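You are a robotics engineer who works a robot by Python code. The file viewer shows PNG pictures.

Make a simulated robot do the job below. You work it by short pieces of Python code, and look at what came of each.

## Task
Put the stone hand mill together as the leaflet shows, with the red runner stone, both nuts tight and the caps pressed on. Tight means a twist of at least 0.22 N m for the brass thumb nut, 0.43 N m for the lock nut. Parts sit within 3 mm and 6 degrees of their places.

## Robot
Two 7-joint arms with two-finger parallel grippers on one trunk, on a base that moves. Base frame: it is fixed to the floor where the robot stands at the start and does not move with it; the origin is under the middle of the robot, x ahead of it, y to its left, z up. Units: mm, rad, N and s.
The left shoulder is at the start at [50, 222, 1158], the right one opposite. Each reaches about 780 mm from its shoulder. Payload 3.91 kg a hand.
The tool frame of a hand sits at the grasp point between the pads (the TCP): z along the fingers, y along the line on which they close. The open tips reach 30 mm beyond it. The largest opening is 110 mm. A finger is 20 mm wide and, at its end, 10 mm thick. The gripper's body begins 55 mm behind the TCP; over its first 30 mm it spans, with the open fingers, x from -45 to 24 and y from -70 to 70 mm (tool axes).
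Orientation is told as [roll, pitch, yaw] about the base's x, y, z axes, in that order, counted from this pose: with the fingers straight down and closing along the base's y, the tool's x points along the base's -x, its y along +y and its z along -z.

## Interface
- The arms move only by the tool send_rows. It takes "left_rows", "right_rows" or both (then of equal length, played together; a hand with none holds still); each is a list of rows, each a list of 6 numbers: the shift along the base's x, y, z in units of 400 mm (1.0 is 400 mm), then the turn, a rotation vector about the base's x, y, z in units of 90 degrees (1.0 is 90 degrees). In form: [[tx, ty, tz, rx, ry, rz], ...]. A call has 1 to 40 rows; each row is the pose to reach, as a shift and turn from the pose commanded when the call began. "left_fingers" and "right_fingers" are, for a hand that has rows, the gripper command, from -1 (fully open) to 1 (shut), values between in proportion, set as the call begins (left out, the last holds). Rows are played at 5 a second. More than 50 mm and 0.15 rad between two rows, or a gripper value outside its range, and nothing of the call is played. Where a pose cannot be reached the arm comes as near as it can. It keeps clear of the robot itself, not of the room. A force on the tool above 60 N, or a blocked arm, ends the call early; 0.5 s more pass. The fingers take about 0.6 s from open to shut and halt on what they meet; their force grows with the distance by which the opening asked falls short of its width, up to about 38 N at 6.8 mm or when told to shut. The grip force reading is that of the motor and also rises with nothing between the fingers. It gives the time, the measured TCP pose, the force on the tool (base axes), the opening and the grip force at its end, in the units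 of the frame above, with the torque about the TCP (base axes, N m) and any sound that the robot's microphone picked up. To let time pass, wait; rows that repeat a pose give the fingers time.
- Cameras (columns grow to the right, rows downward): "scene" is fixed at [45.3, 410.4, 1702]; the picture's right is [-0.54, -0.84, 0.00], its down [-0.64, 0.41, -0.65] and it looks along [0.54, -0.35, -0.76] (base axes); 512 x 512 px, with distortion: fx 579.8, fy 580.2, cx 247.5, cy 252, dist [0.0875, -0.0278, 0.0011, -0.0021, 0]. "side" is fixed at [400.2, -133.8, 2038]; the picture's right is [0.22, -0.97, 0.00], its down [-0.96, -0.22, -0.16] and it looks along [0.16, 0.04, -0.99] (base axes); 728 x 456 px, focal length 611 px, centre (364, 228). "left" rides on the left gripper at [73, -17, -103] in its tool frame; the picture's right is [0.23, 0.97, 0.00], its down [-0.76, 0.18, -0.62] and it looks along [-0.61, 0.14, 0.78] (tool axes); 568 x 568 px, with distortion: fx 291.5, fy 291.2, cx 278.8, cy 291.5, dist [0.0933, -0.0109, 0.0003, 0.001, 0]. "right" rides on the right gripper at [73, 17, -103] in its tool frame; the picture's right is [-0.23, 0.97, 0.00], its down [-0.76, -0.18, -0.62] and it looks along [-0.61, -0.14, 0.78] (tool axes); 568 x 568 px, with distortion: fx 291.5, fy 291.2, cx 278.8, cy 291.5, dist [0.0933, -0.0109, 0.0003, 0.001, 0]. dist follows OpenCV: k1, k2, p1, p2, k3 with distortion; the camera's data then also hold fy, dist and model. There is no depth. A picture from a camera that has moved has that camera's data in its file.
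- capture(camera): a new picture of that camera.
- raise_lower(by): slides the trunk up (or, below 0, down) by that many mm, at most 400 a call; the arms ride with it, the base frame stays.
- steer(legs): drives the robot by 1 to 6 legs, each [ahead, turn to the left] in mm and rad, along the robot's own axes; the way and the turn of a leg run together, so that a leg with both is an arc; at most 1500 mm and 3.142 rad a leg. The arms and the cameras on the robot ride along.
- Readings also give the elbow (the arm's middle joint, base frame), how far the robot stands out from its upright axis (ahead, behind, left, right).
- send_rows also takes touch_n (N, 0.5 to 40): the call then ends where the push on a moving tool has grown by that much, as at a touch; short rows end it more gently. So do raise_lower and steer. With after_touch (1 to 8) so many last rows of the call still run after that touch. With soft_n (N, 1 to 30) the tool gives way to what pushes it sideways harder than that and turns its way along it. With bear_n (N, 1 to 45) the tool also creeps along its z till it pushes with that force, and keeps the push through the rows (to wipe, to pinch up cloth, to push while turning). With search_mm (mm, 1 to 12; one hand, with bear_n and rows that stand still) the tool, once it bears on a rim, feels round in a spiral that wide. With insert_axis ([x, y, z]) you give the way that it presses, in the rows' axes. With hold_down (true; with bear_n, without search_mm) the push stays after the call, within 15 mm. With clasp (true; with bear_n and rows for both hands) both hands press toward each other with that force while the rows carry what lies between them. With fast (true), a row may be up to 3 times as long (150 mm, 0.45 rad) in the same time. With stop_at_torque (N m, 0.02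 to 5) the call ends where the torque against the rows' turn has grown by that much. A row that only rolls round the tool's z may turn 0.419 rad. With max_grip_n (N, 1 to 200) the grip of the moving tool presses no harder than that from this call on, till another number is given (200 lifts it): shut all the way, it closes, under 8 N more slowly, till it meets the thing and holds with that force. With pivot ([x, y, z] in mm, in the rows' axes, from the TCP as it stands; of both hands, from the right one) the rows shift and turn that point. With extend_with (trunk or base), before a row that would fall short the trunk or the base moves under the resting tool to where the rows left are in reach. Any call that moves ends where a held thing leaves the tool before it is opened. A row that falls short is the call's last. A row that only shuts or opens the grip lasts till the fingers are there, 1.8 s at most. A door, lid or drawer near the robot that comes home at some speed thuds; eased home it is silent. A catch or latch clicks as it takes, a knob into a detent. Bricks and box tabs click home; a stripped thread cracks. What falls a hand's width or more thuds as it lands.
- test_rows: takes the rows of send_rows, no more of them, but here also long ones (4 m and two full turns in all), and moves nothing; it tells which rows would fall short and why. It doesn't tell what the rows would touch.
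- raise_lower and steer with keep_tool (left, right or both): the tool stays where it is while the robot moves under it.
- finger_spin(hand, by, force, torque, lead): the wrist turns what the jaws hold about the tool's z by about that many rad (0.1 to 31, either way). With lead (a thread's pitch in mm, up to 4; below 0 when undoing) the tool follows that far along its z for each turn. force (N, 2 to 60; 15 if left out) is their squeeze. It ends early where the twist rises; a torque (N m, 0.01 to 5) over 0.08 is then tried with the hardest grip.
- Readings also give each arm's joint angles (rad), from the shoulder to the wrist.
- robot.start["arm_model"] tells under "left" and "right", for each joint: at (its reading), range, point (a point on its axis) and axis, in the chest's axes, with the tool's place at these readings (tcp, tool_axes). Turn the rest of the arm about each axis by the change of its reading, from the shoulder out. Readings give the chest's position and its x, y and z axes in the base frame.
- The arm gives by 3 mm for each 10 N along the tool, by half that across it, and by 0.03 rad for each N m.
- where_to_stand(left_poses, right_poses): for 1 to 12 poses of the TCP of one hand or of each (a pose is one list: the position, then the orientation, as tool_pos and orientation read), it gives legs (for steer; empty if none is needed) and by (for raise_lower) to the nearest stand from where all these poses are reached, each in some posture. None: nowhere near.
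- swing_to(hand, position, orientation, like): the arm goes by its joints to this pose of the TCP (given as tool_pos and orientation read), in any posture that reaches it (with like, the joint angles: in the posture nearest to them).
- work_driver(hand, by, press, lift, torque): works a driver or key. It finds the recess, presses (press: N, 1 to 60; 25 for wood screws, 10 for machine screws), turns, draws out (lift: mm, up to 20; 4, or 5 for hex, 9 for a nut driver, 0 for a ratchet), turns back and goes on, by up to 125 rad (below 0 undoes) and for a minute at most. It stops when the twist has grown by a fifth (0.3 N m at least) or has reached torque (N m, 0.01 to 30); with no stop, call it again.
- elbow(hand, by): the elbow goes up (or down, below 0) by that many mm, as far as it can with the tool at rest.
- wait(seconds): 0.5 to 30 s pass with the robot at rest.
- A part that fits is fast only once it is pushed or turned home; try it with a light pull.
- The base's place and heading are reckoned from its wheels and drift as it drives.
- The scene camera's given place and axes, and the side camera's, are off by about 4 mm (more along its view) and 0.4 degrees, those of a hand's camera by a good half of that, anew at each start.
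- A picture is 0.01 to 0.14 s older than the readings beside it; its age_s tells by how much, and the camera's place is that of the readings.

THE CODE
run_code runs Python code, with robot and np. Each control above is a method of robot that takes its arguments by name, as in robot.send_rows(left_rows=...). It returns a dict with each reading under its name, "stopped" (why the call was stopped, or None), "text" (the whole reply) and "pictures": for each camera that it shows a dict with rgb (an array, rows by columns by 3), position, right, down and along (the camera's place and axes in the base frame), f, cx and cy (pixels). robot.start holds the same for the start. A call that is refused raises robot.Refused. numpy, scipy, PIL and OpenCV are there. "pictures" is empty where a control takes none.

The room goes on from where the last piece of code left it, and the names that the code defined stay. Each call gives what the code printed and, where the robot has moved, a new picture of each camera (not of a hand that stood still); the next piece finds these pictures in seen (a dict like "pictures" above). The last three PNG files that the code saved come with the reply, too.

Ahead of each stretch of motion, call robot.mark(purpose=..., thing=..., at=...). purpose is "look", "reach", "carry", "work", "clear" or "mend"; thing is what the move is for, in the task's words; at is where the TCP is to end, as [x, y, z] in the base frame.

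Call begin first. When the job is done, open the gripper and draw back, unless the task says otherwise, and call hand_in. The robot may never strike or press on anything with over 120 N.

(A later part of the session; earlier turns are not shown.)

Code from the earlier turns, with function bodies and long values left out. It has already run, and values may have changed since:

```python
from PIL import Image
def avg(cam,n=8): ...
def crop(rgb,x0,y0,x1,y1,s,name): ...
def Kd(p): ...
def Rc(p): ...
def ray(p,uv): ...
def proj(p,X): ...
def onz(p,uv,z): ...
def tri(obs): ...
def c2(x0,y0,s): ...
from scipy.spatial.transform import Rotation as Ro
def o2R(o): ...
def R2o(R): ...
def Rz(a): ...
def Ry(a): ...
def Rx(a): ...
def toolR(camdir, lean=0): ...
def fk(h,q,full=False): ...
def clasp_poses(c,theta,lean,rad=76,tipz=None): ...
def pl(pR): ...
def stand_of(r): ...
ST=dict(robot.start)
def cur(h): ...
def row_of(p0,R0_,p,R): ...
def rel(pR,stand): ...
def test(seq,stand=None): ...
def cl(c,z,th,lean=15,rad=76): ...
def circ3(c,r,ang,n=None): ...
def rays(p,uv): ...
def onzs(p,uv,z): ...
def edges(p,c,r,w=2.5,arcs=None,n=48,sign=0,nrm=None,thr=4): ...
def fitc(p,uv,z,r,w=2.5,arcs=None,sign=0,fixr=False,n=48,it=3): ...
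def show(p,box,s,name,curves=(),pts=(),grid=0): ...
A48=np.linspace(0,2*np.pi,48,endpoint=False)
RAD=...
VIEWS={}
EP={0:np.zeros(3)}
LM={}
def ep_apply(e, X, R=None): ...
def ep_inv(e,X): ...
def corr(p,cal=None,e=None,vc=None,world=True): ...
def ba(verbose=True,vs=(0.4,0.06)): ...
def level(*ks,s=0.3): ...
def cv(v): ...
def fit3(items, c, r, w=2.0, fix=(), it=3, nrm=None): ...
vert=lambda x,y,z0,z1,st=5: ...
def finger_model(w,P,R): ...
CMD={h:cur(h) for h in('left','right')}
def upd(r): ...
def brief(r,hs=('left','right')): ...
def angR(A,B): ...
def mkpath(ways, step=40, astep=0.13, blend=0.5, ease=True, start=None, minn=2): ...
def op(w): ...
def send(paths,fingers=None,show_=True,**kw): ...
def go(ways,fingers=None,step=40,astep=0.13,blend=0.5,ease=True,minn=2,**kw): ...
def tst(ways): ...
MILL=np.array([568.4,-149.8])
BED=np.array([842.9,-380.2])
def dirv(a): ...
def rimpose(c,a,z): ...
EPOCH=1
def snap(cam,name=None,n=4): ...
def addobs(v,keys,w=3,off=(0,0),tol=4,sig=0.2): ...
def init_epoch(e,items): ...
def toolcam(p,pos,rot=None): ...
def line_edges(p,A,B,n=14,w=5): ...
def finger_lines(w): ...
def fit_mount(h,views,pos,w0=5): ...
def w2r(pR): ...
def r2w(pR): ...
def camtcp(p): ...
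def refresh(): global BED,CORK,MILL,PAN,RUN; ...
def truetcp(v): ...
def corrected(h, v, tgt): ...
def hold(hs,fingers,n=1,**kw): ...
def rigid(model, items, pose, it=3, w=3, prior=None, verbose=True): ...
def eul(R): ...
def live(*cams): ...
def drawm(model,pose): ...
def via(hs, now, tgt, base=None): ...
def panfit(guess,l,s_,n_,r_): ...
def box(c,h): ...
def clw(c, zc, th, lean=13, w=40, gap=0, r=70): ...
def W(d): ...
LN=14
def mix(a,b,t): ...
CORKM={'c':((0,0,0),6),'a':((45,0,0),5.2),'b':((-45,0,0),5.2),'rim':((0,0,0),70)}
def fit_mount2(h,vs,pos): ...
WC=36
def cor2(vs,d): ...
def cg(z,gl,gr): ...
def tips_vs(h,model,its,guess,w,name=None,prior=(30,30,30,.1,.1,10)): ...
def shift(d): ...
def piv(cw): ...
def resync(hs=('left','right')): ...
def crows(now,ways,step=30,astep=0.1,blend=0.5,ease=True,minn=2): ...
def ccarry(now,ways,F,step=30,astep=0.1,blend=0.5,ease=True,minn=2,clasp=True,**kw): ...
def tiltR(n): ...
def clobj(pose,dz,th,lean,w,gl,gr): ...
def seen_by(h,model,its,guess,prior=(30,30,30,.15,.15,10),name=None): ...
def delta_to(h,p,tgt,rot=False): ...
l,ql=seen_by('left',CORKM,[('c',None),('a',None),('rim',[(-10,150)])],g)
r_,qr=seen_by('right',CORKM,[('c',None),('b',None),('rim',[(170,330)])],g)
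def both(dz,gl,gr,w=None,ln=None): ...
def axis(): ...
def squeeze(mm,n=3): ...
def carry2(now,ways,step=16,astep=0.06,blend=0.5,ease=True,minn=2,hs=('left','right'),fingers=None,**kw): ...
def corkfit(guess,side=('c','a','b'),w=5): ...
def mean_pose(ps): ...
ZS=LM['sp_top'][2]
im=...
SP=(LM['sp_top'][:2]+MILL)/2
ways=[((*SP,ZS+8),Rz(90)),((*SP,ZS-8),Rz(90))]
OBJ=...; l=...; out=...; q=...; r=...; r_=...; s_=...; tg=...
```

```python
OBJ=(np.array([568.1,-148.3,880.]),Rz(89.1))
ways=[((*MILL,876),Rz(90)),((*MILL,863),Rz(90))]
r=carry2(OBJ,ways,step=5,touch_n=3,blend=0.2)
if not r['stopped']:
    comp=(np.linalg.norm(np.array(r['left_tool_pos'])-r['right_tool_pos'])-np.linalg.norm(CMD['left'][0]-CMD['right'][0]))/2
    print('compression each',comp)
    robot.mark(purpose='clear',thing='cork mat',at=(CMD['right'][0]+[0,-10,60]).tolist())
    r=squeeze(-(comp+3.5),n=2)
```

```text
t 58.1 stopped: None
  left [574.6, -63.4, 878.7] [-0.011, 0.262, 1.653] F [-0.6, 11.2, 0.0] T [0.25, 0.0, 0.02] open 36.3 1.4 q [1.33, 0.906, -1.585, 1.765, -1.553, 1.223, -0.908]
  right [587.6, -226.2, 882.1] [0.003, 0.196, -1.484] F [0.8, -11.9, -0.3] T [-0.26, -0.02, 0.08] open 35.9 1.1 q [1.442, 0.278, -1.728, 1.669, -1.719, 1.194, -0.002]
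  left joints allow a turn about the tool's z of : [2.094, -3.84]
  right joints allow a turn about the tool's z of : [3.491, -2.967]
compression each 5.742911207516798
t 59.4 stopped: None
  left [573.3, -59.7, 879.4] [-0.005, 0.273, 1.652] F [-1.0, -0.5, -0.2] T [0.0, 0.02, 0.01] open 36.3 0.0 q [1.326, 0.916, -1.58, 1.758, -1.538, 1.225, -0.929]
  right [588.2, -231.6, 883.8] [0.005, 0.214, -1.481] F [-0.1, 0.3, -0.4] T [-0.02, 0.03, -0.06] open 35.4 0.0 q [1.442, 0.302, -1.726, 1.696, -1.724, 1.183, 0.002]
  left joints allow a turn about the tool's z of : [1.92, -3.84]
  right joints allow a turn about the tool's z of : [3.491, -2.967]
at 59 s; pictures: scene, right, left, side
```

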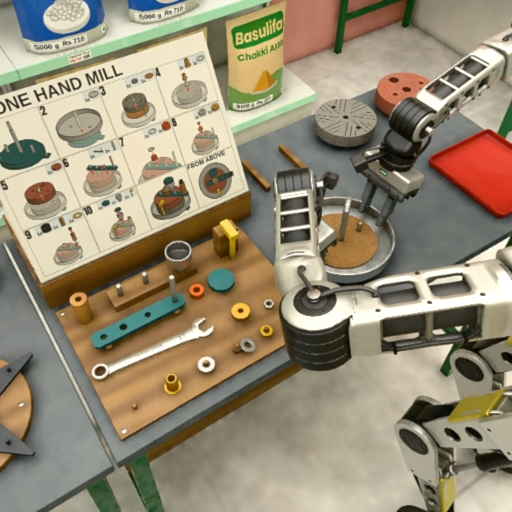

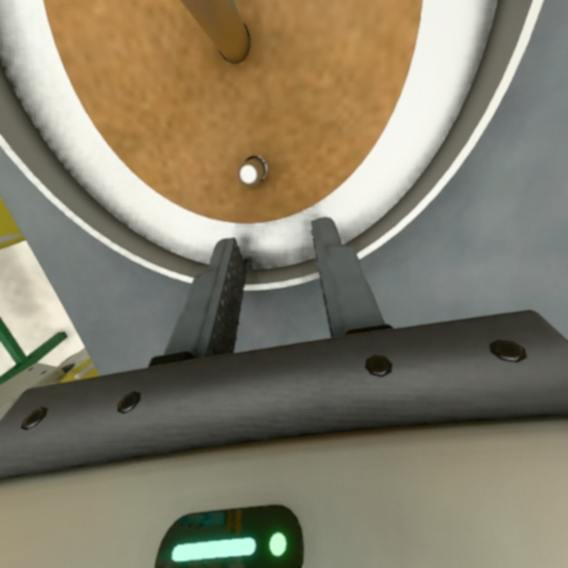

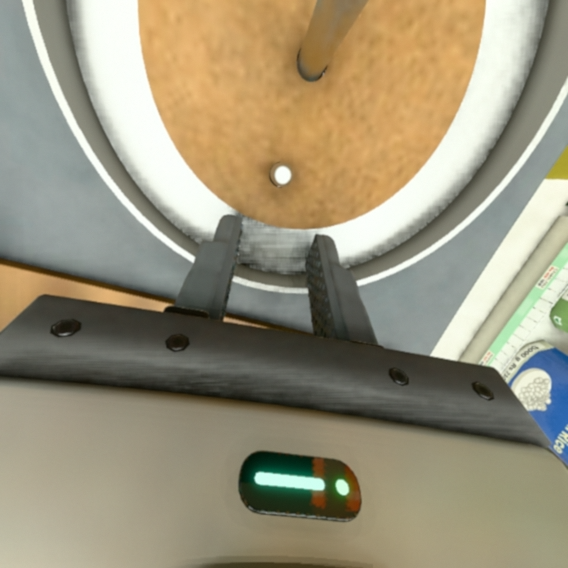

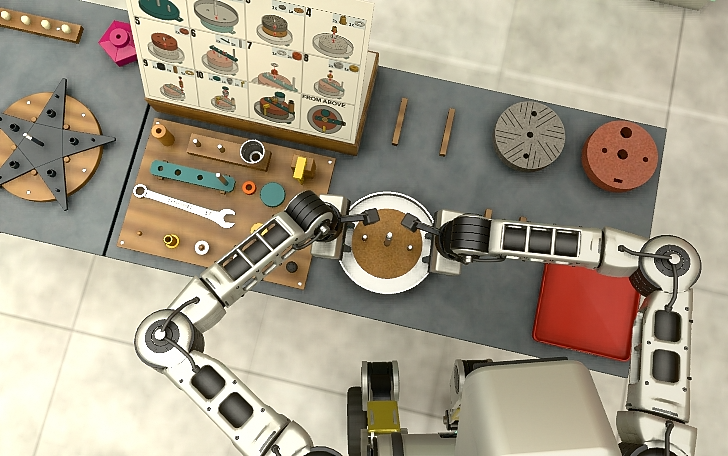

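```python
l,r_,s_,n_=live('left','right','side','scene')
q=rigid(CORKM,[(l,'rim',[(20,170)],0),(r_,'rim',[(200,350)],0),(s_,'rim',[(130,230)],0),(n_,'rim',[(130,250)],0)],((*MILL,846),Rz(90)),w=5,prior=[30,30,30,5,5,.1]);print(q[0],eul(q[1]))
ZCORK=q[0][2]
e=EP[1];BASE=ep_apply(e,[198,-350,0]);HD=np.degrees(0.242)+e[2];print(BASE,HD)
def body(X): return (np.array(X,float)@Rz(HD).T)+BASE
cs=[body([[x,y,z] for y in np.arange(-200,201,10)]) for x,z in((100,823),(150,823),(200,823))]
l8=corr(VIEWS['left8'])
show(cv('side1'),(320,330,660,456),4,'a.png',cs,grid=20)
show(cv('scene1'),(370,290,512,512),5,'b.png',cs,grid=20)
show(l8,(330,160,568,440),4,'c.png',cs,grid=20)
```

```text
left:rim 44 0.18 | right:rim 49 0.19 | side:rim 33 0.26 | scene:rim 40 0.34
[ 568.1 -148.1  841.2] [3.81, 3.91, 90.13]
[ 185.9 -355.5    0. ] 14.090620281437985
at 59 s; pictures: a.png, b.png, c.png
```

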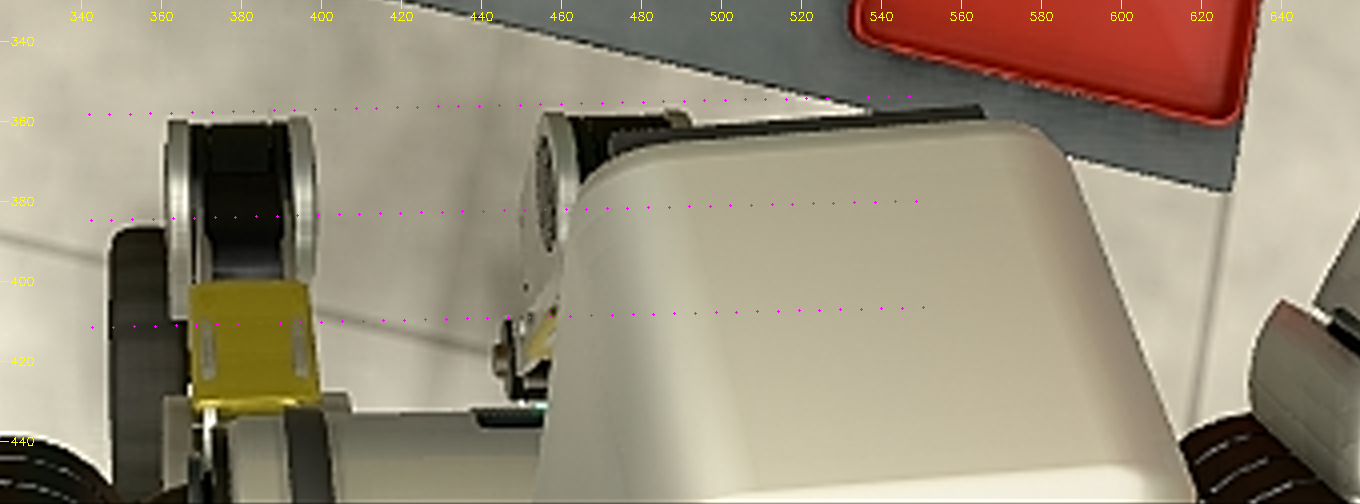

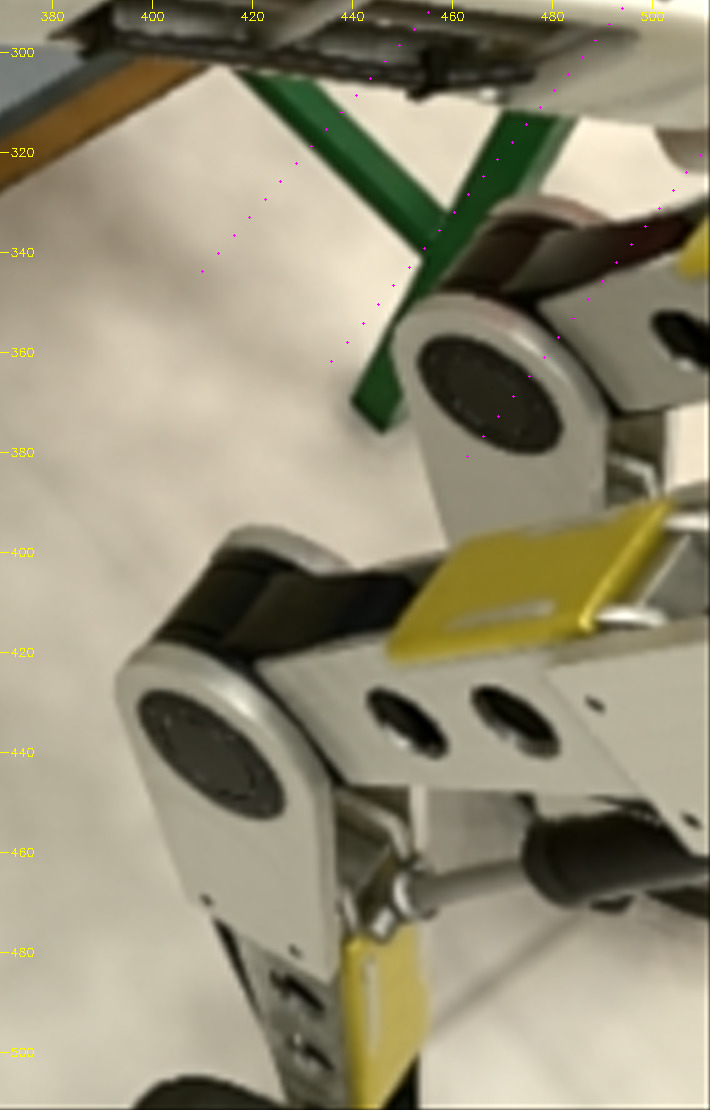

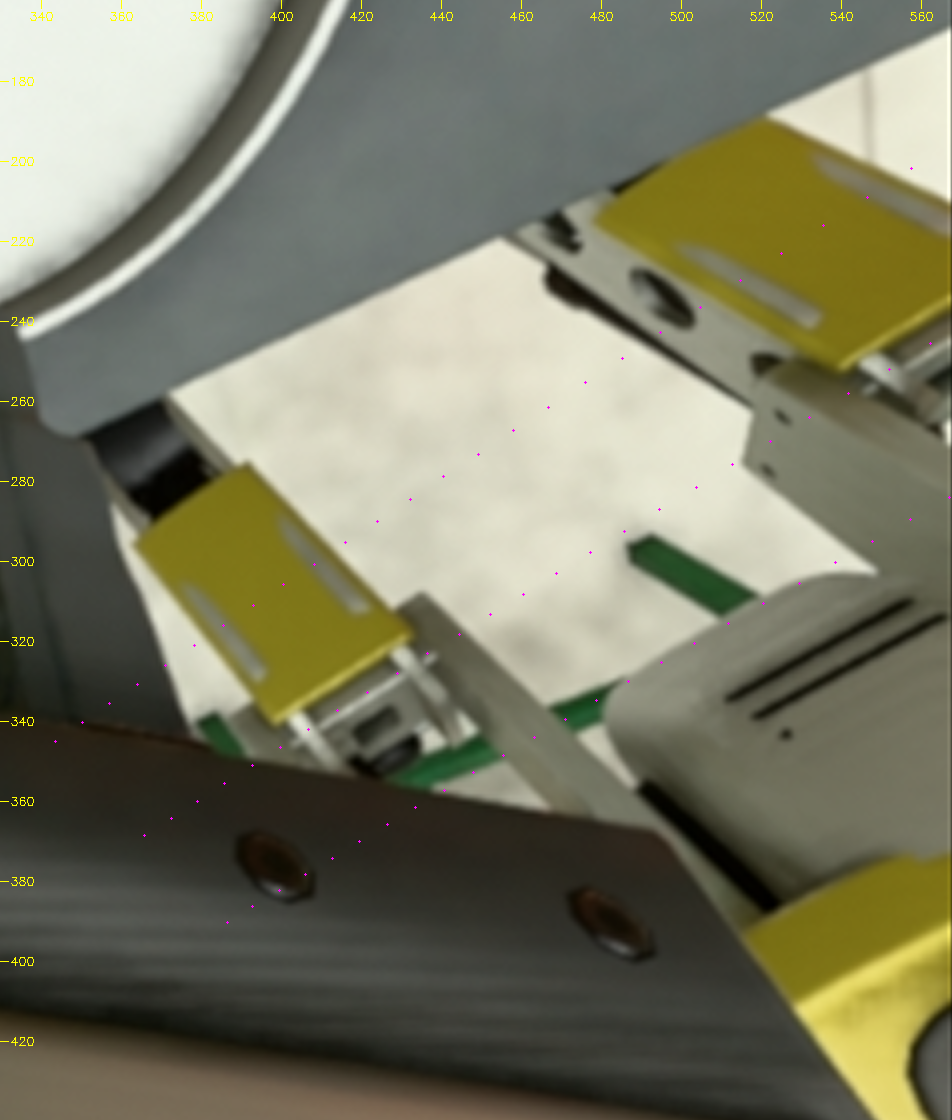

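```python
def tobody(X): return ((np.array(X)-BASE)@Rz(HD)).round()
ta=c2(320,330,4);tb=c2(370,290,5);tc=c2(330,160,4)
s1,n1=cv('side1'),cv('scene1')
print('L cover front-left',tobody(tri([(s1,ta(192,283)),(n1,tb(388,655)),(l8,tc(136,543))])[0]))
print('L cover rear-left',tobody(tri([(s1,ta(192,408)),(n1,tb(582,632)),(l8,tc(275,722))])[0]))
print('L knee hub',tobody(tri([(s1,ta(163,200)),(n1,tb(212,755))])[0]))
print('R knee hub',tobody(tri([(s1,ta(546,182)),(n1,tb(490,395))])[0]))
for z in(900,1000,1100,1200): print('chest edge at z',z,tobody(onz(s1,ta(400,412),z)),tobody(onz(s1,ta(510,420),z)))
for x in(600,700,800,900): print(x,[tobody(onz(l8,tc(*u),x)) for u in((610,710),(850,575),(745,930))])
for z in (841,846,850):
    q=rigid(CORKM,[(l,'rim',[(30,160)],0),(r_,'rim',[(210,340)],0),(s_,'rim',[(130,230)],1),(n_,'rim',[(130,250)],0)],((*MILL,z),Rz(90)),w=3,prior=[30,30,30,.3,.3,.1]);print(q[0],eul(q[1]))
pm=drawm({'rim':CORKM['rim']},q)+[circ3((*MILL,863),100,np.linspace(0,6.28,120))]
im=[show(l,(100,0,520,350),1.67,None,pm),show(n_,(280,180,420,297),5,None,pm),show(r_,(20,0,440,350),1.67,None,pm),show(s_,(320,185,460,302),5,None,pm)]
im=[i[:584,:700] for i in im]
Image.fromarray(np.vstack([np.hstack(im[:2]),np.hstack(im[2:])])).save('a.png')
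```

```text
L cover front-left [ 92. 149. 598.]
L cover rear-left [ 42. 151. 698.]
L knee hub [128. 166. 465.]
R knee hub [130. -77. 455.]
chest edge at z 900 [ 70.  60. 900.] [ 66.  11. 900.]
chest edge at z 1000 [  88.   69. 1000.] [  83.   24. 1000.]
chest edge at z 1100 [ 105.   78. 1100.] [ 101.   38. 1100.]
chest edge at z 1200 [ 122.   87. 1200.] [ 118.   51. 1200.]
600 [array([-169.,   12.,  600.]), array([-171., -113.,  600.]), array([-375.,   20.,  600.])]
700 [array([-51.,  37., 700.]), array([-53., -63., 700.]), array([-217.,   44.,  700.])]
800 [array([ 67.,  63., 800.]), array([ 66., -13., 800.]), array([-59.,  68., 800.])]
900 [array([184.,  88., 900.]), array([184.,  37., 900.]), array([100.,  91., 900.])]
left:rim 39 0.18 | right:rim 43 0.20 | side:rim 33 0.23 | scene:rim 40 0.34
[ 568.1 -148.2  841. ] [3.87, 3.59, 90.12]
left:rim 39 0.17 | right:rim 43 0.20 | side:rim 33 0.23 | scene:rim 40 0.34
[ 568.1 -148.2  841. ] [3.87, 3.59, 90.12]
left:rim 36 0.17 | right:rim 42 0.20 | side:rim 33 0.24 | scene:rim 40 0.33
[ 568.1 -148.2  840.9] [3.99, 3.58, 90.12]
at 59 s; pictures: a.png
```

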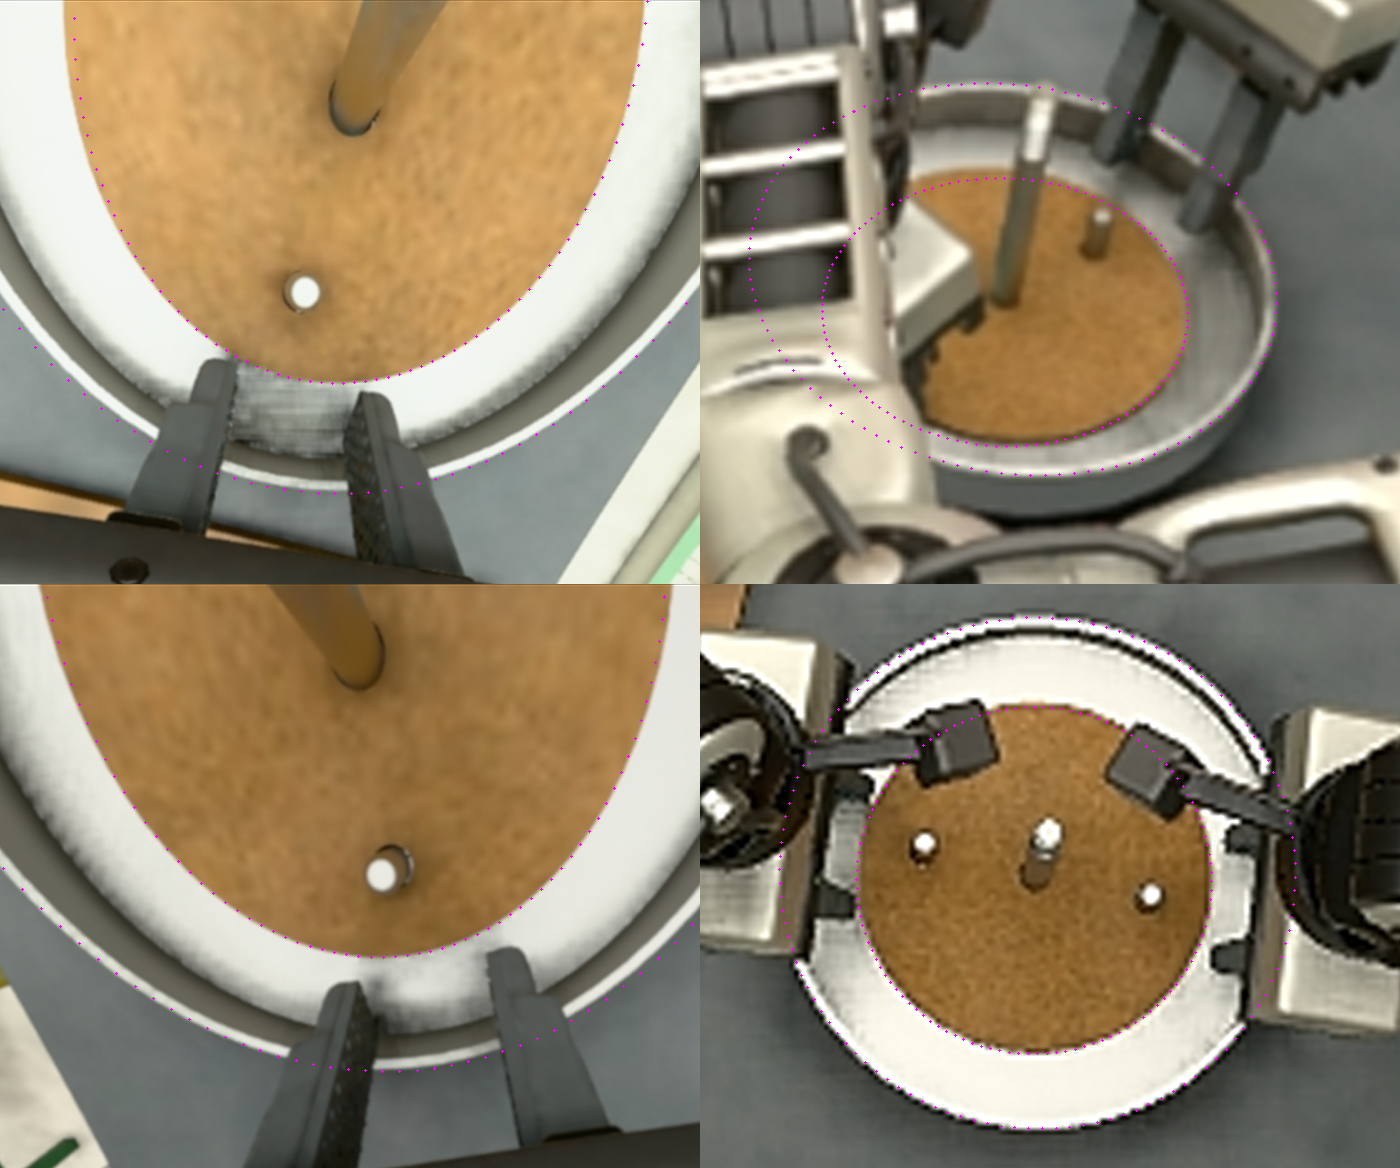

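```python
print('cork',fit3([(l,[(30,160)],0),(r_,[(210,340)],0),(n_,[(-80,0)],0),(s_,[(130,230)],0)],(*MILL,845),70,w=4,fix='r'))
print('rim',fit3([(l,[(30,60),(120,150)],-1),(r_,[(210,240),(300,330)],-1),(n_,[(-130,-100),(-20,10)],-1),(s_,[(130,230),(-40,40)],-1)],(*MILL,861),100,w=4,fix='r'))
LS=18;WS=50
thn=np.degrees(np.arctan2(*(CMD['left'][0]-CMD['right'][0])[[1,0]]))-90
up=shift({'left':(0,0,30),'right':(0,0,26)})
hi=W(clw(MILL+[4,-6],985,0,LS,WS,10))
robot.mark(purpose='clear',thing='cork mat',at=hi['right'][0].tolist())
r=go([up,hi],step=30,show_=False)
robot.mark(purpose='reach',thing='bed stone',at=W(clw(BED,853,-18,LS,WS))['right'][0].tolist())
r=upd(robot.steer(legs=[[109,float(np.radians(-19))]]));brief(r);print(r['robot x, y, heading'])
```

```text
cork (array([ 567.7, -149.8,  844.3,   70. ]), 0.26, 84)
rim (array([ 567.9, -149.3,  861.6,  100. ]), 0.44, 80)
t 62.9 stopped: None
  left [764.9, -184.8, 1010.5] [-0.002, 0.311, 1.231] F [-0.2, 0.2, -0.3] T [-0.01, 0.02, 0.0] open 36.3 0.0 q [1.581, 0.916, -1.473, 1.73, -1.285, 1.504, -1.004]
  right [707.8, -364.9, 1009.6] [0.004, 0.312, -1.893] F [0.0, -0.4, 0.2] T [0.01, 0.0, 0.0] open 35.4 0.0 q [1.649, 0.424, -1.543, 1.855, -1.52, 1.3, 0.106]
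[306.7, -339.9, -0.082]
at 63 s; pictures: scene, right, left, side
```

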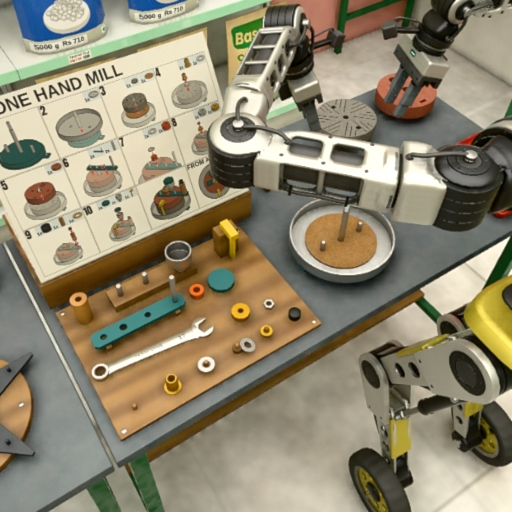

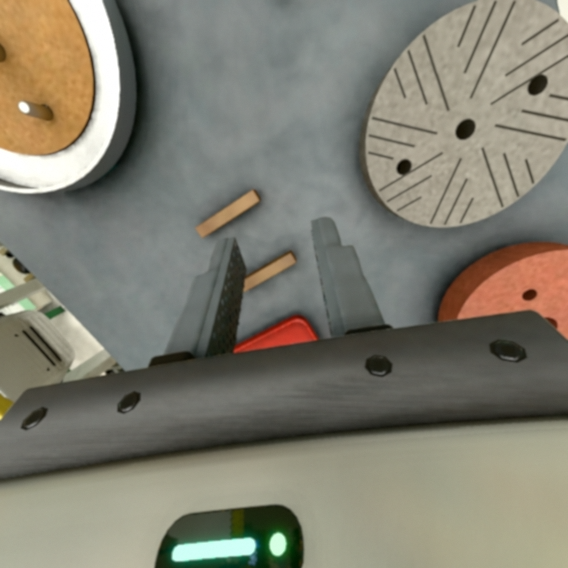

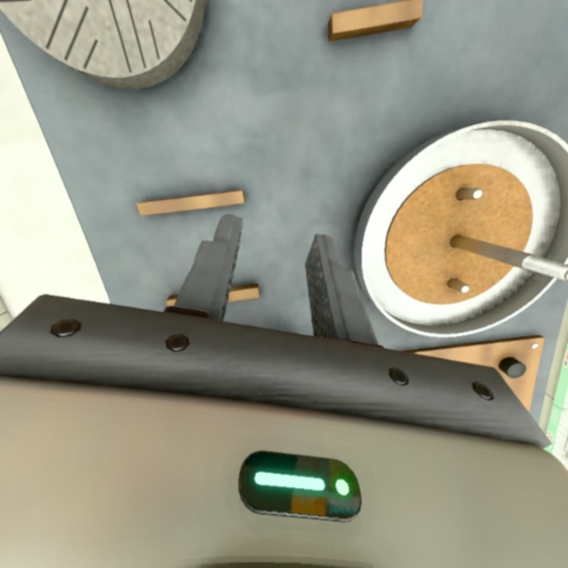

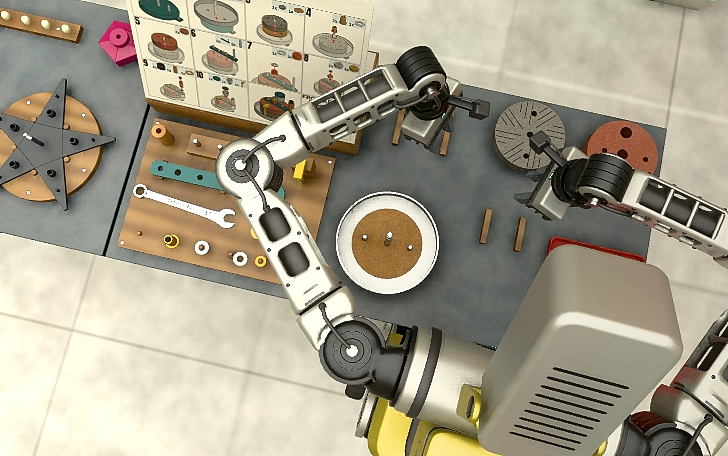

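```python
def new_epoch():
    global EPOCH
    EP[EPOCH+1]=EP[EPOCH].copy();EPOCH+=1
def fit_epoch(items,w=6):
    # items: (view, keys)
    for it in range(2):
        L=[]
        for v,ks in items:
            p=corr(VIEWS[v])
            for k in ks:
                u=proj(p,LM[k]);f=fitc(p,u,LM[k][2],RAD[k],w=w if it==0 else 2.5)
                if f and abs(f['r']-RAD[k])<1.3 and f['rms']<0.45: L.append((v,k,f['uv']))
        print([(v,k) for v,k,u in L]);init_epoch(EPOCH,L)
new_epoch();snap('left','left9');snap('right','right9')
for h in('left','right'): CMD[h]=camtcp(VIEWS[h+'9'])
init_epoch(EPOCH,[('right9','bed_c',(465,129)),('right9','bed_far',(537,85)),('right9','bed_near',(404,167)),('left9','pinR',(477,194)),('left9','pinL',(465,289))])
addobs('right9',['bed_c','bed_far','bed_near','run_L','pinR']);addobs('left9',['pinR','pinL','board_scr'])
ba(vs=(0.7,0.08));refresh()
print(LM['bed_c'],LM['run_c'],MILL)
BEDM={'c':((0,0,0),6.3),'a':((45,0,0),5.4),'b':((-45,0,0),5.4),'rim':((0,0,0),70)}
TH=-18;bp=(LM['bed_c'].copy(),np.eye(3))
ways=[W(clobj(bp,75,TH,LS,WS,10,10)),W(clobj(bp,16,TH,LS,WS,6,6))]
print(tst(ways+[W(clobj(bp,-12,TH,LS,WS,-15,-15))]))
```

```text
epoch [-10.7  -8.7   0.2] 2.4455148009383265
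right9 ['bed_c', 'bed_far', 'bed_near', 'run_L', 'pinR']
left9 ['pinR', 'pinL', 'board_scr']
side0 35 rms 0.07 max 0.32 sp_top []
scene0 28 rms 0.08 max 0.19 bed_near []
right0 12 rms 0.07 max 0.15 axletop [-0.02, 0.32, 0.49, -0.01, -0.06, -0.01]
left0 13 rms 0.06 max 0.19 board_scr4 [0.36, -0.4, -0.41, 0.04, 0.03, 0.04]
left1 18 rms 0.06 max 0.16 lid [-0.27, -0.35, 0.07, -0.0, -0.04, -0.05]
right1 15 rms 0.07 max 0.19 pinL [-0.97, -0.26, 0.06, 0.08, -0.01, -0.08]
scene1 6 rms 0.06 max 0.12 board_scr4 []
left2 5 rms 0.04 max 0.09 pan_c [-0.32, 0.22, 0.31, -0.01, -0.01, -0.0]
left3 3 rms 0.03 max 0.05 pan_near [-0.51, 0.06, 0.41, -0.01, -0.02, 0.01]
left5 10 rms 0.03 max 0.06 hexnut [-0.52, 0.6, 0.18, -0.05, -0.02, -0.02]
left6 5 rms 0.05 max 0.11 lid [0.06, 0.24, -0.77, -0.0, -0.02, 0.05]
left7 3 rms 0.02 max 0.05 pinR [0.71, -0.39, 0.2, 0.01, 0.03, -0.02]
right7 2 rms 0.01 max 0.02 cork_near [-0.32, 0.12, -0.13, -0.0, -0.01, -0.01]
right8 2 rms 0.13 max 0.18 pinL [0.55, -0.17, -0.14, -0.09, 0.03, 0.08]
right9 5 rms 0.05 max 0.12 bed_near [0.9, -0.17, -0.02, 0.02, 0.05, 0.05]
left9 3 rms 0.05 max 0.06 board_scr [0.91, 0.28, -0.13, 0.01, 0.04, 0.01]
side [2.01, -2.86, 0.78, -0.25, 0.24, -0.01]
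scene [0.54, 1.13, 7.42, -0.47, 0.41, 0.22]
left [3.29, 2.21, -2.64, -0.07, -0.22, 0.15]
right [1.22, -1.33, 4.91, -0.03, 0.01, 0.24]
epoch 1 [-13.03, -3.95, 0.23]
epoch 2 [-10.87, -7.04, -0.09]
[ 842.4 -378.9  864.3] [ 842.1 -563.9  868.1] [ 568.5 -148.4]
every row is in reach
at 63 s; pictures: scene, side
```

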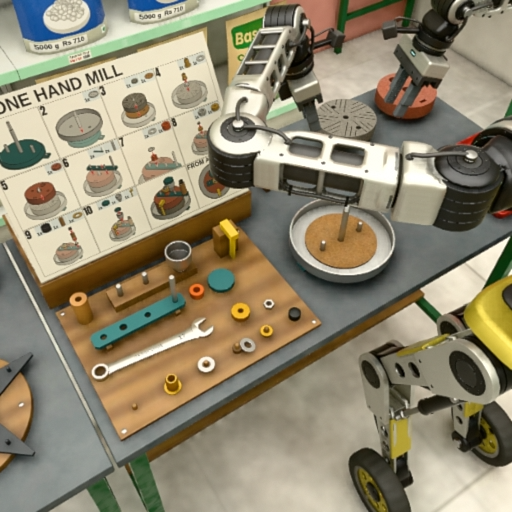

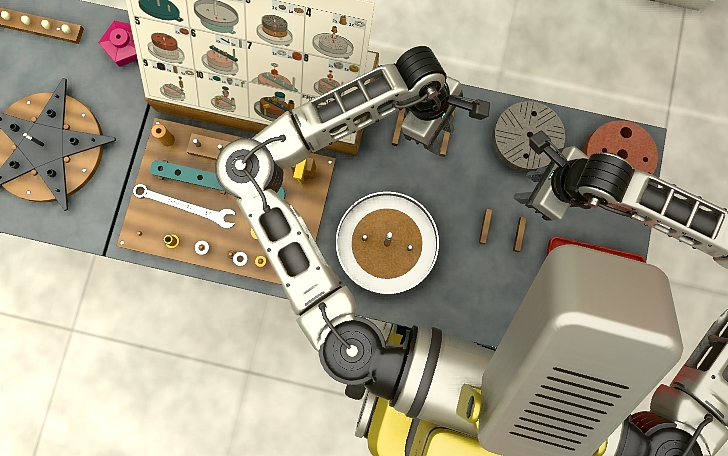

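```python
r=go(ways,{'left':op(WS),'right':op(WS)},step=35)
l,ql=seen_by('left',BEDM,[('c',None),('a',None),('rim',[(-10,150)])],bp,prior=(30,30,30,.03,.03,10))
r_,qr=seen_by('right',BEDM,[('c',None),('b',None),('rim',[(170,330)])],bp,prior=(30,30,30,.03,.03,10))
print(ql[0],eul(ql[1]),qr[0],eul(qr[1]))
im=[show(l,(100,0,520,350),1.67,None,drawm(BEDM,ql)),show(r_,(20,0,440,350),1.67,None,drawm(BEDM,qr))]
Image.fromarray(np.hstack(im)).save('a.png')
```

```text
t 64.9 stopped: None
  left [879.2, -283.5, 905.4] [0.006, 0.313, 1.26] F [1.6, 0.7, -0.3] T [0.02, 0.03, -0.01] open 49.7 0.0 q [1.417, 0.365, -1.524, 0.963, -1.386, 1.379, -1.239]
  right [828.1, -456.9, 904.5] [0.003, 0.309, -1.888] F [0.2, -0.2, 0.8] T [-0.02, 0.03, -0.04] open 49.7 0.1 q [1.428, 0.468, -1.583, 1.363, -1.543, 1.19, -0.471]
  left joints allow a turn about the tool's z of : [1.745, -4.363]
  right joints allow a turn about the tool's z of : [3.491, -2.443]
left:c 32 0.05 | left:a 32 0.04 | left:rim 52 0.07
right:c 32 0.02 | right:b 31 0.05 | right:rim 51 0.06
[ 842.4 -377.9  864.5] [-0.0, -0.0, -0.11] [ 842.3 -378.2  862.4] [-0.0, 0.0, -0.23]
at 65 s; pictures: scene, right, left, side, a.png
```

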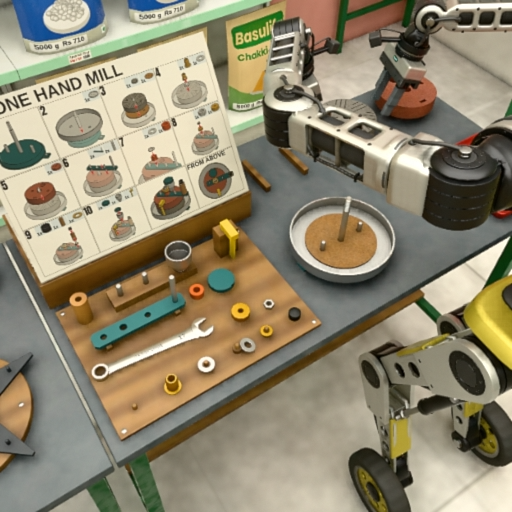

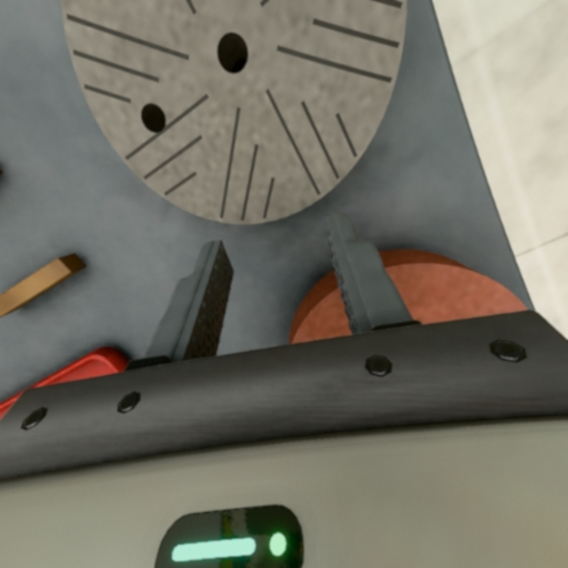

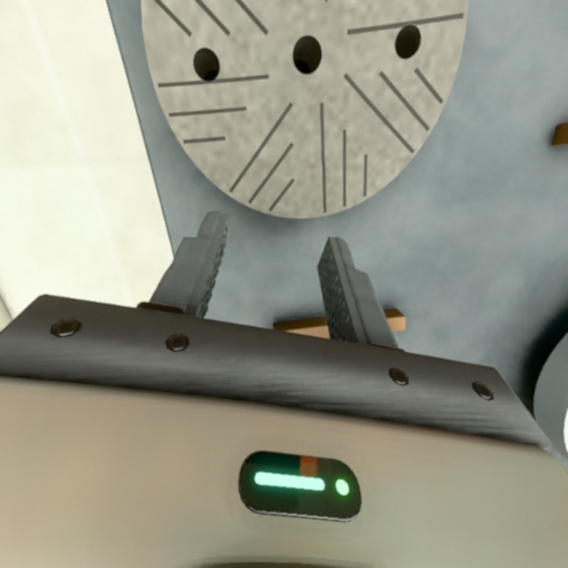

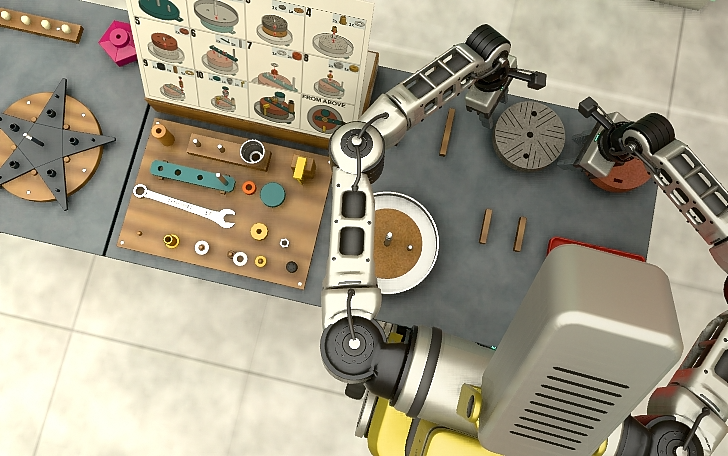

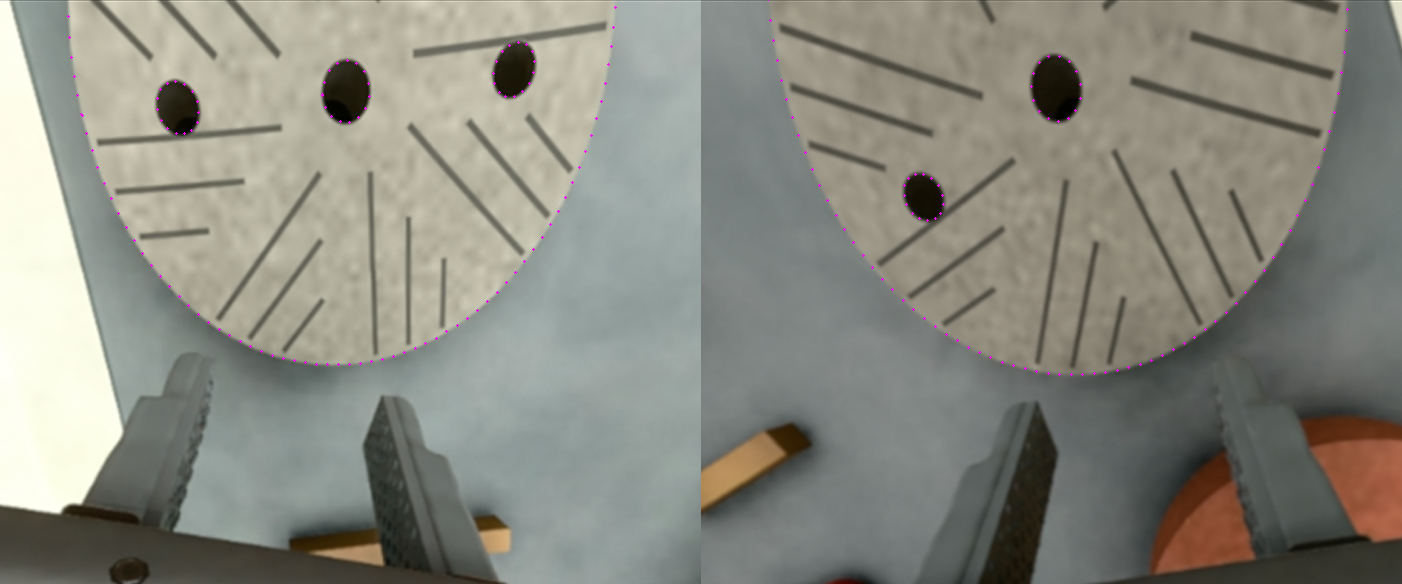

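```python
def both(dz,gl,gr): return {'left':delta_to('left',l,clobj(ql,dz,TH,LS,WS,gl,gr)['left']),'right':delta_to('right',r_,clobj(qr,dz,TH,LS,WS,gl,gr)['right'])}
a,b,c_=both(0,3,3),both(-13,2,2),both(-13,-12,-12)
r=go([a,b],step=10,blend=0.2,show_=False)
r=go([c_,c_],step=4,blend=0.1)
print(np.linalg.norm(np.array(r['left_tool_pos'])-r['right_tool_pos']),np.linalg.norm(CMD['left'][0]-CMD['right'][0]))
```

```text
t 67.6 stopped: None
  left [878.5, -293.1, 875.2] [0.005, 0.291, 1.27] F [4.0, 17.1, 0.5] T [0.39, -0.13, -0.02] open 50.4 2.0 q [1.374, 0.323, -1.543, 0.92, -1.421, 1.333, -1.234]
  right [829.7, -449.2, 876.8] [-0.001, 0.286, -1.885] F [-9.0, -19.4, 1.6] T [-0.44, 0.3, 0.28] open 50.3 2.3 q [1.384, 0.417, -1.604, 1.299, -1.571, 1.166, -0.485]
  left joints allow a turn about the tool's z of : [1.745, -4.189]
  right joints allow a turn about the tool's z of : [3.491, -2.443]
163.5579713740666 143.9383216850477
at 68 s; pictures: scene, right, left, side
```

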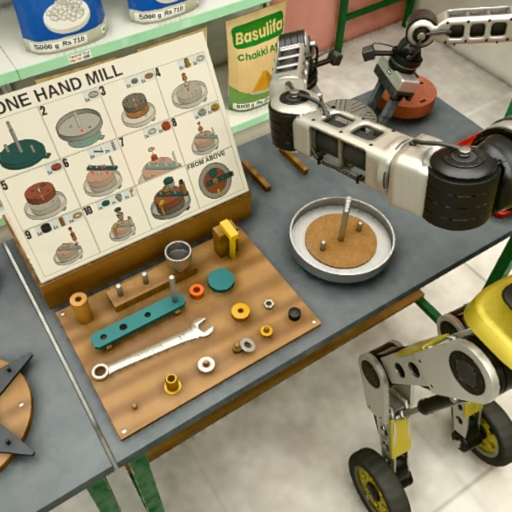

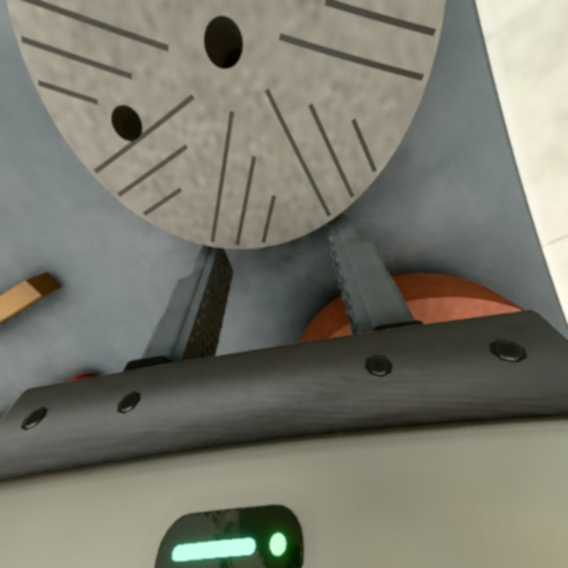

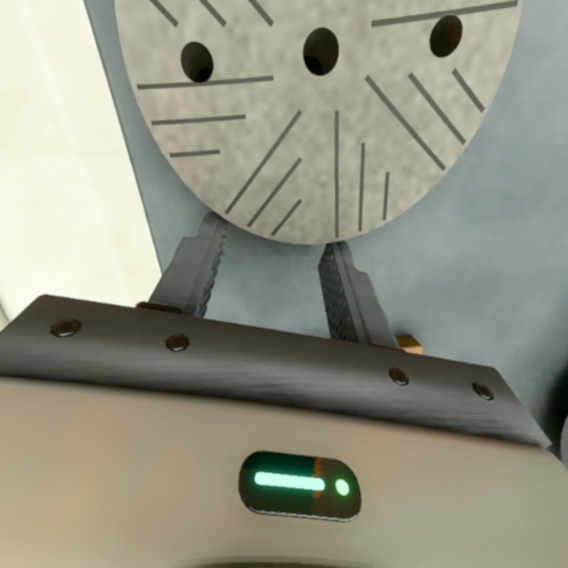

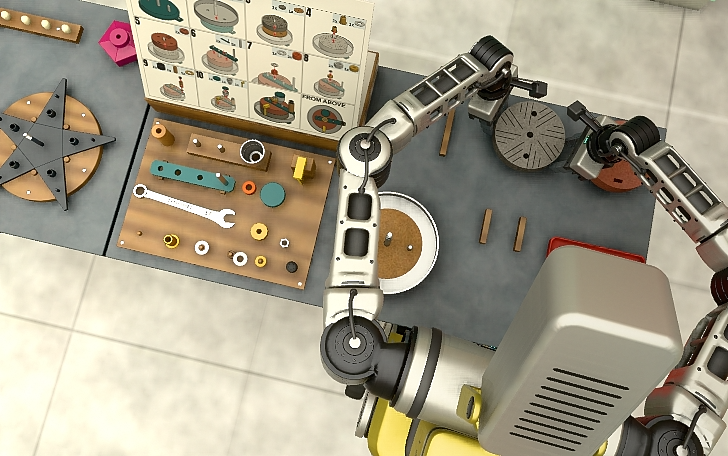

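```python
r=squeeze(5,n=1)
def discfit(model,guess,w=5,side=None,prior=(30,30,30,.3,.3,10)):
    l,r_=live('left','right')
    thL=np.degrees(np.arctan2(*(CMD['left'][0]-CMD['right'][0])[[1,0]]));out=[]
    for p,a in((l,thL),(r_,thL+180)):
        its=[(p,k,None,0) for k in model if k!='rim' and 12<proj(p,guess[0]+guess[1]@np.array(model[k][0],float))[1]]+[(p,'rim',[(a-75,a+75)],0)]
        out.append(rigid(model,its,guess,w=w,it=4,prior=list(prior)))
        P_,R_=truetcp(p);c=[out[-1][1].T@(P_+R_@np.array([10,sg*WS/2,30])-out[-1][0]) for sg in(1,-1)]
        print(p['cam'],out[-1][0],eul(out[-1][1]),'corner depth',[round(float(x[2]),1) for x in c])
    return l,r_,out
l,r_,out=discfit(BEDM,bp)
OBJ=(mean_pose(out)[0],Rz(eul(mean_pose(out)[1])[2]))
robot.mark(purpose='carry',thing='bed stone',at=W(clw(MILL,861,72,LS,WS))['right'][0].tolist())
tg=(OBJ[0]+[0,0,24],OBJ[1]);r=carry2(OBJ,[tg,tg],step=8);OBJ=tg
l,r_,out=discfit(BEDM,(OBJ[0]-[0,0,3],OBJ[1]))
```

```text
t 68.5 stopped: None
  left [878.3, -293.4, 875.5] [0.004, 0.277, 1.272] F [8.1, 25.5, 1.8] T [0.63, -0.2, -0.14] open 50.4 1.9 q [1.379, 0.319, -1.548, 0.927, -1.431, 1.335, -1.22]
  right [830.1, -448.9, 876.9] [-0.007, 0.275, -1.884] F [-14.2, -26.6, 4.1] T [-0.63, 0.36, 0.39] open 50.7 2.7 q [1.388, 0.407, -1.607, 1.288, -1.571, 1.178, -0.487]
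  left joints allow a turn about the tool's z of : [1.745, -4.189]
  right joints allow a turn about the tool's z of : [3.491, -2.443]
left:c 32 0.04 | left:a 32 0.05 | left:b 32 0.02 | left:rim 50 0.08
left [ 843.1 -379.1  863.9] [-0.06, 0.03, -0.03] corner depth [-12.6, -12.8]
right:c 32 0.03 | right:b 32 0.04 | right:rim 49 0.08
right [ 843.3 -378.9  863.8] [-0.14, 0.11, -0.06] corner depth [-13.7, -13.5]
t 69.8 stopped: None
  left [878.8, -292.0, 897.7] [0.005, 0.268, 1.272] F [9.1, 22.9, -4.8] T [0.7, -0.26, -0.13] open 50.4 2.4 q [1.415, 0.33, -1.541, 0.96, -1.426, 1.37, -1.19]
  right [830.8, -450.2, 894.6] [-0.005, 0.264, -1.884] F [-9.0, -24.2, -6.2] T [-0.73, 0.27, 0.43] open 50.7 3.5 q [1.419, 0.412, -1.597, 1.307, -1.559, 1.215, -0.469]
  left joints allow a turn about the tool's z of : [1.745, -4.189]
  right joints allow a turn about the tool's z of : [3.491, -2.443]
left:c 32 0.04 | left:a 32 0.04 | left:b 32 0.06 | left:rim 49 0.10
left [ 843.7 -379.8  882.7] [1.6, -0.21, -0.18] corner depth [-12.6, -12.6]
right:c 32 0.03 | right:b 32 0.06 | right:rim 49 0.09
right [ 843.1 -378.5  882.4] [1.47, -0.2, -0.11] corner depth [-13.8, -13.7]
at 70 s; pictures: scene, right, left, side
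```

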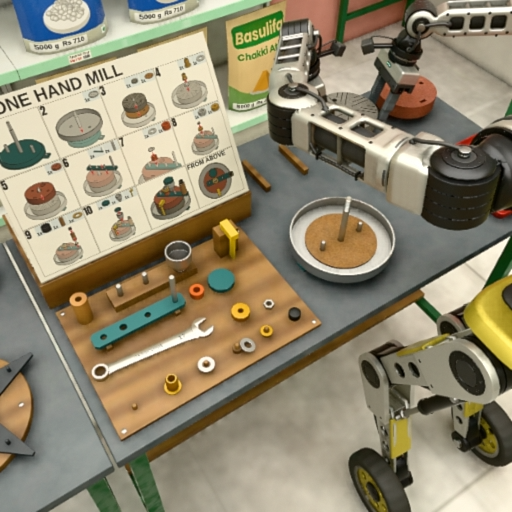

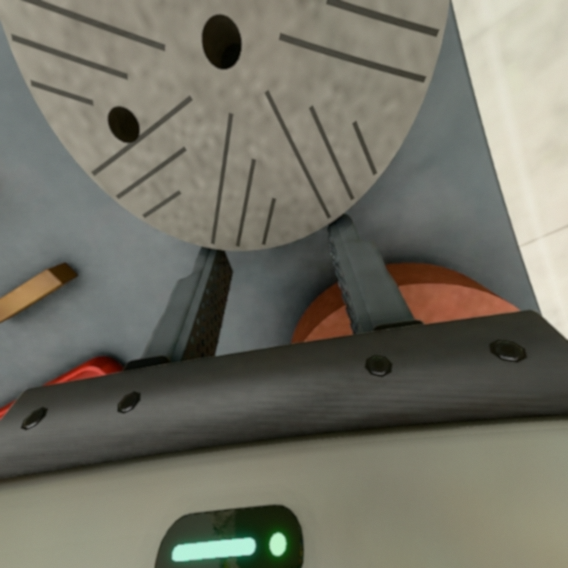

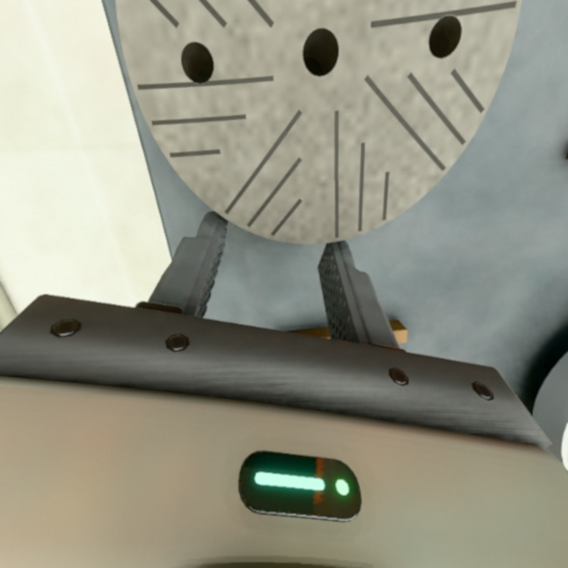

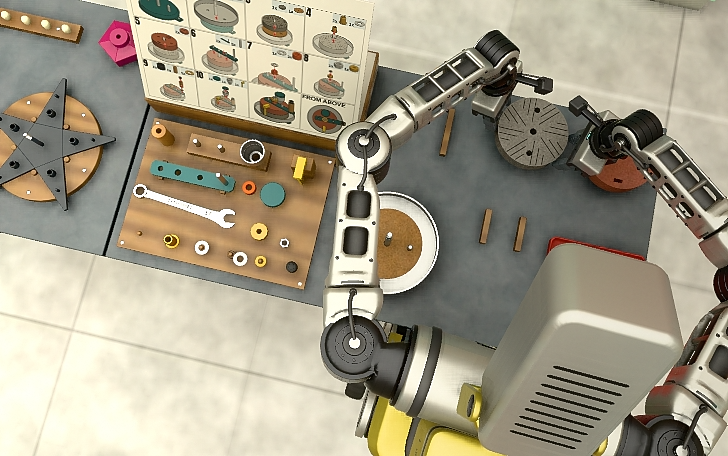

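```python
def drive(legs,obj=None):
    a=ST['robot x, y, heading'];r=upd(robot.steer(legs=legs));b=r['robot x, y, heading']
    Q=Rz(np.degrees(b[2]-a[2]));T=lambda pR:(Q@(pR[0]-[a[0],a[1],0])+[b[0],b[1],0],Q@pR[1])
    for h in CMD: CMD[h]=T(CMD[h])
    o=None if obj is None else T(w2r(obj))
    new_epoch();brief(r);print(b)
    return None if obj is None else r2w(o)
OBJ=mean_pose(out)
OBJ=drive([[-107,0]],OBJ);print(OBJ[0],[CMD[h][0] for h in CMD])
```

```text
t 71.2 stopped: None
  left [773.0, -283.3, 898.1] [0.008, 0.27, 1.276] F [8.9, 23.8, -4.5] T [0.73, -0.26, -0.11] open 50.4 2.1 q [1.415, 0.33, -1.541, 0.958, -1.426, 1.37, -1.192]
  right [724.5, -439.6, 892.9] [-0.004, 0.265, -1.882] F [-9.9, -24.5, -6.6] T [-0.76, 0.26, 0.42] open 50.7 3.2 q [1.421, 0.412, -1.597, 1.307, -1.559, 1.216, -0.469]
[206.4, -335.3, -0.083]
[ 742.9 -375.   882.6] [array([ 774.9, -304.7,  900.4]), array([ 731.4, -431.4,  901. ])]
at 71 s; pictures: scene, right, left, side
```

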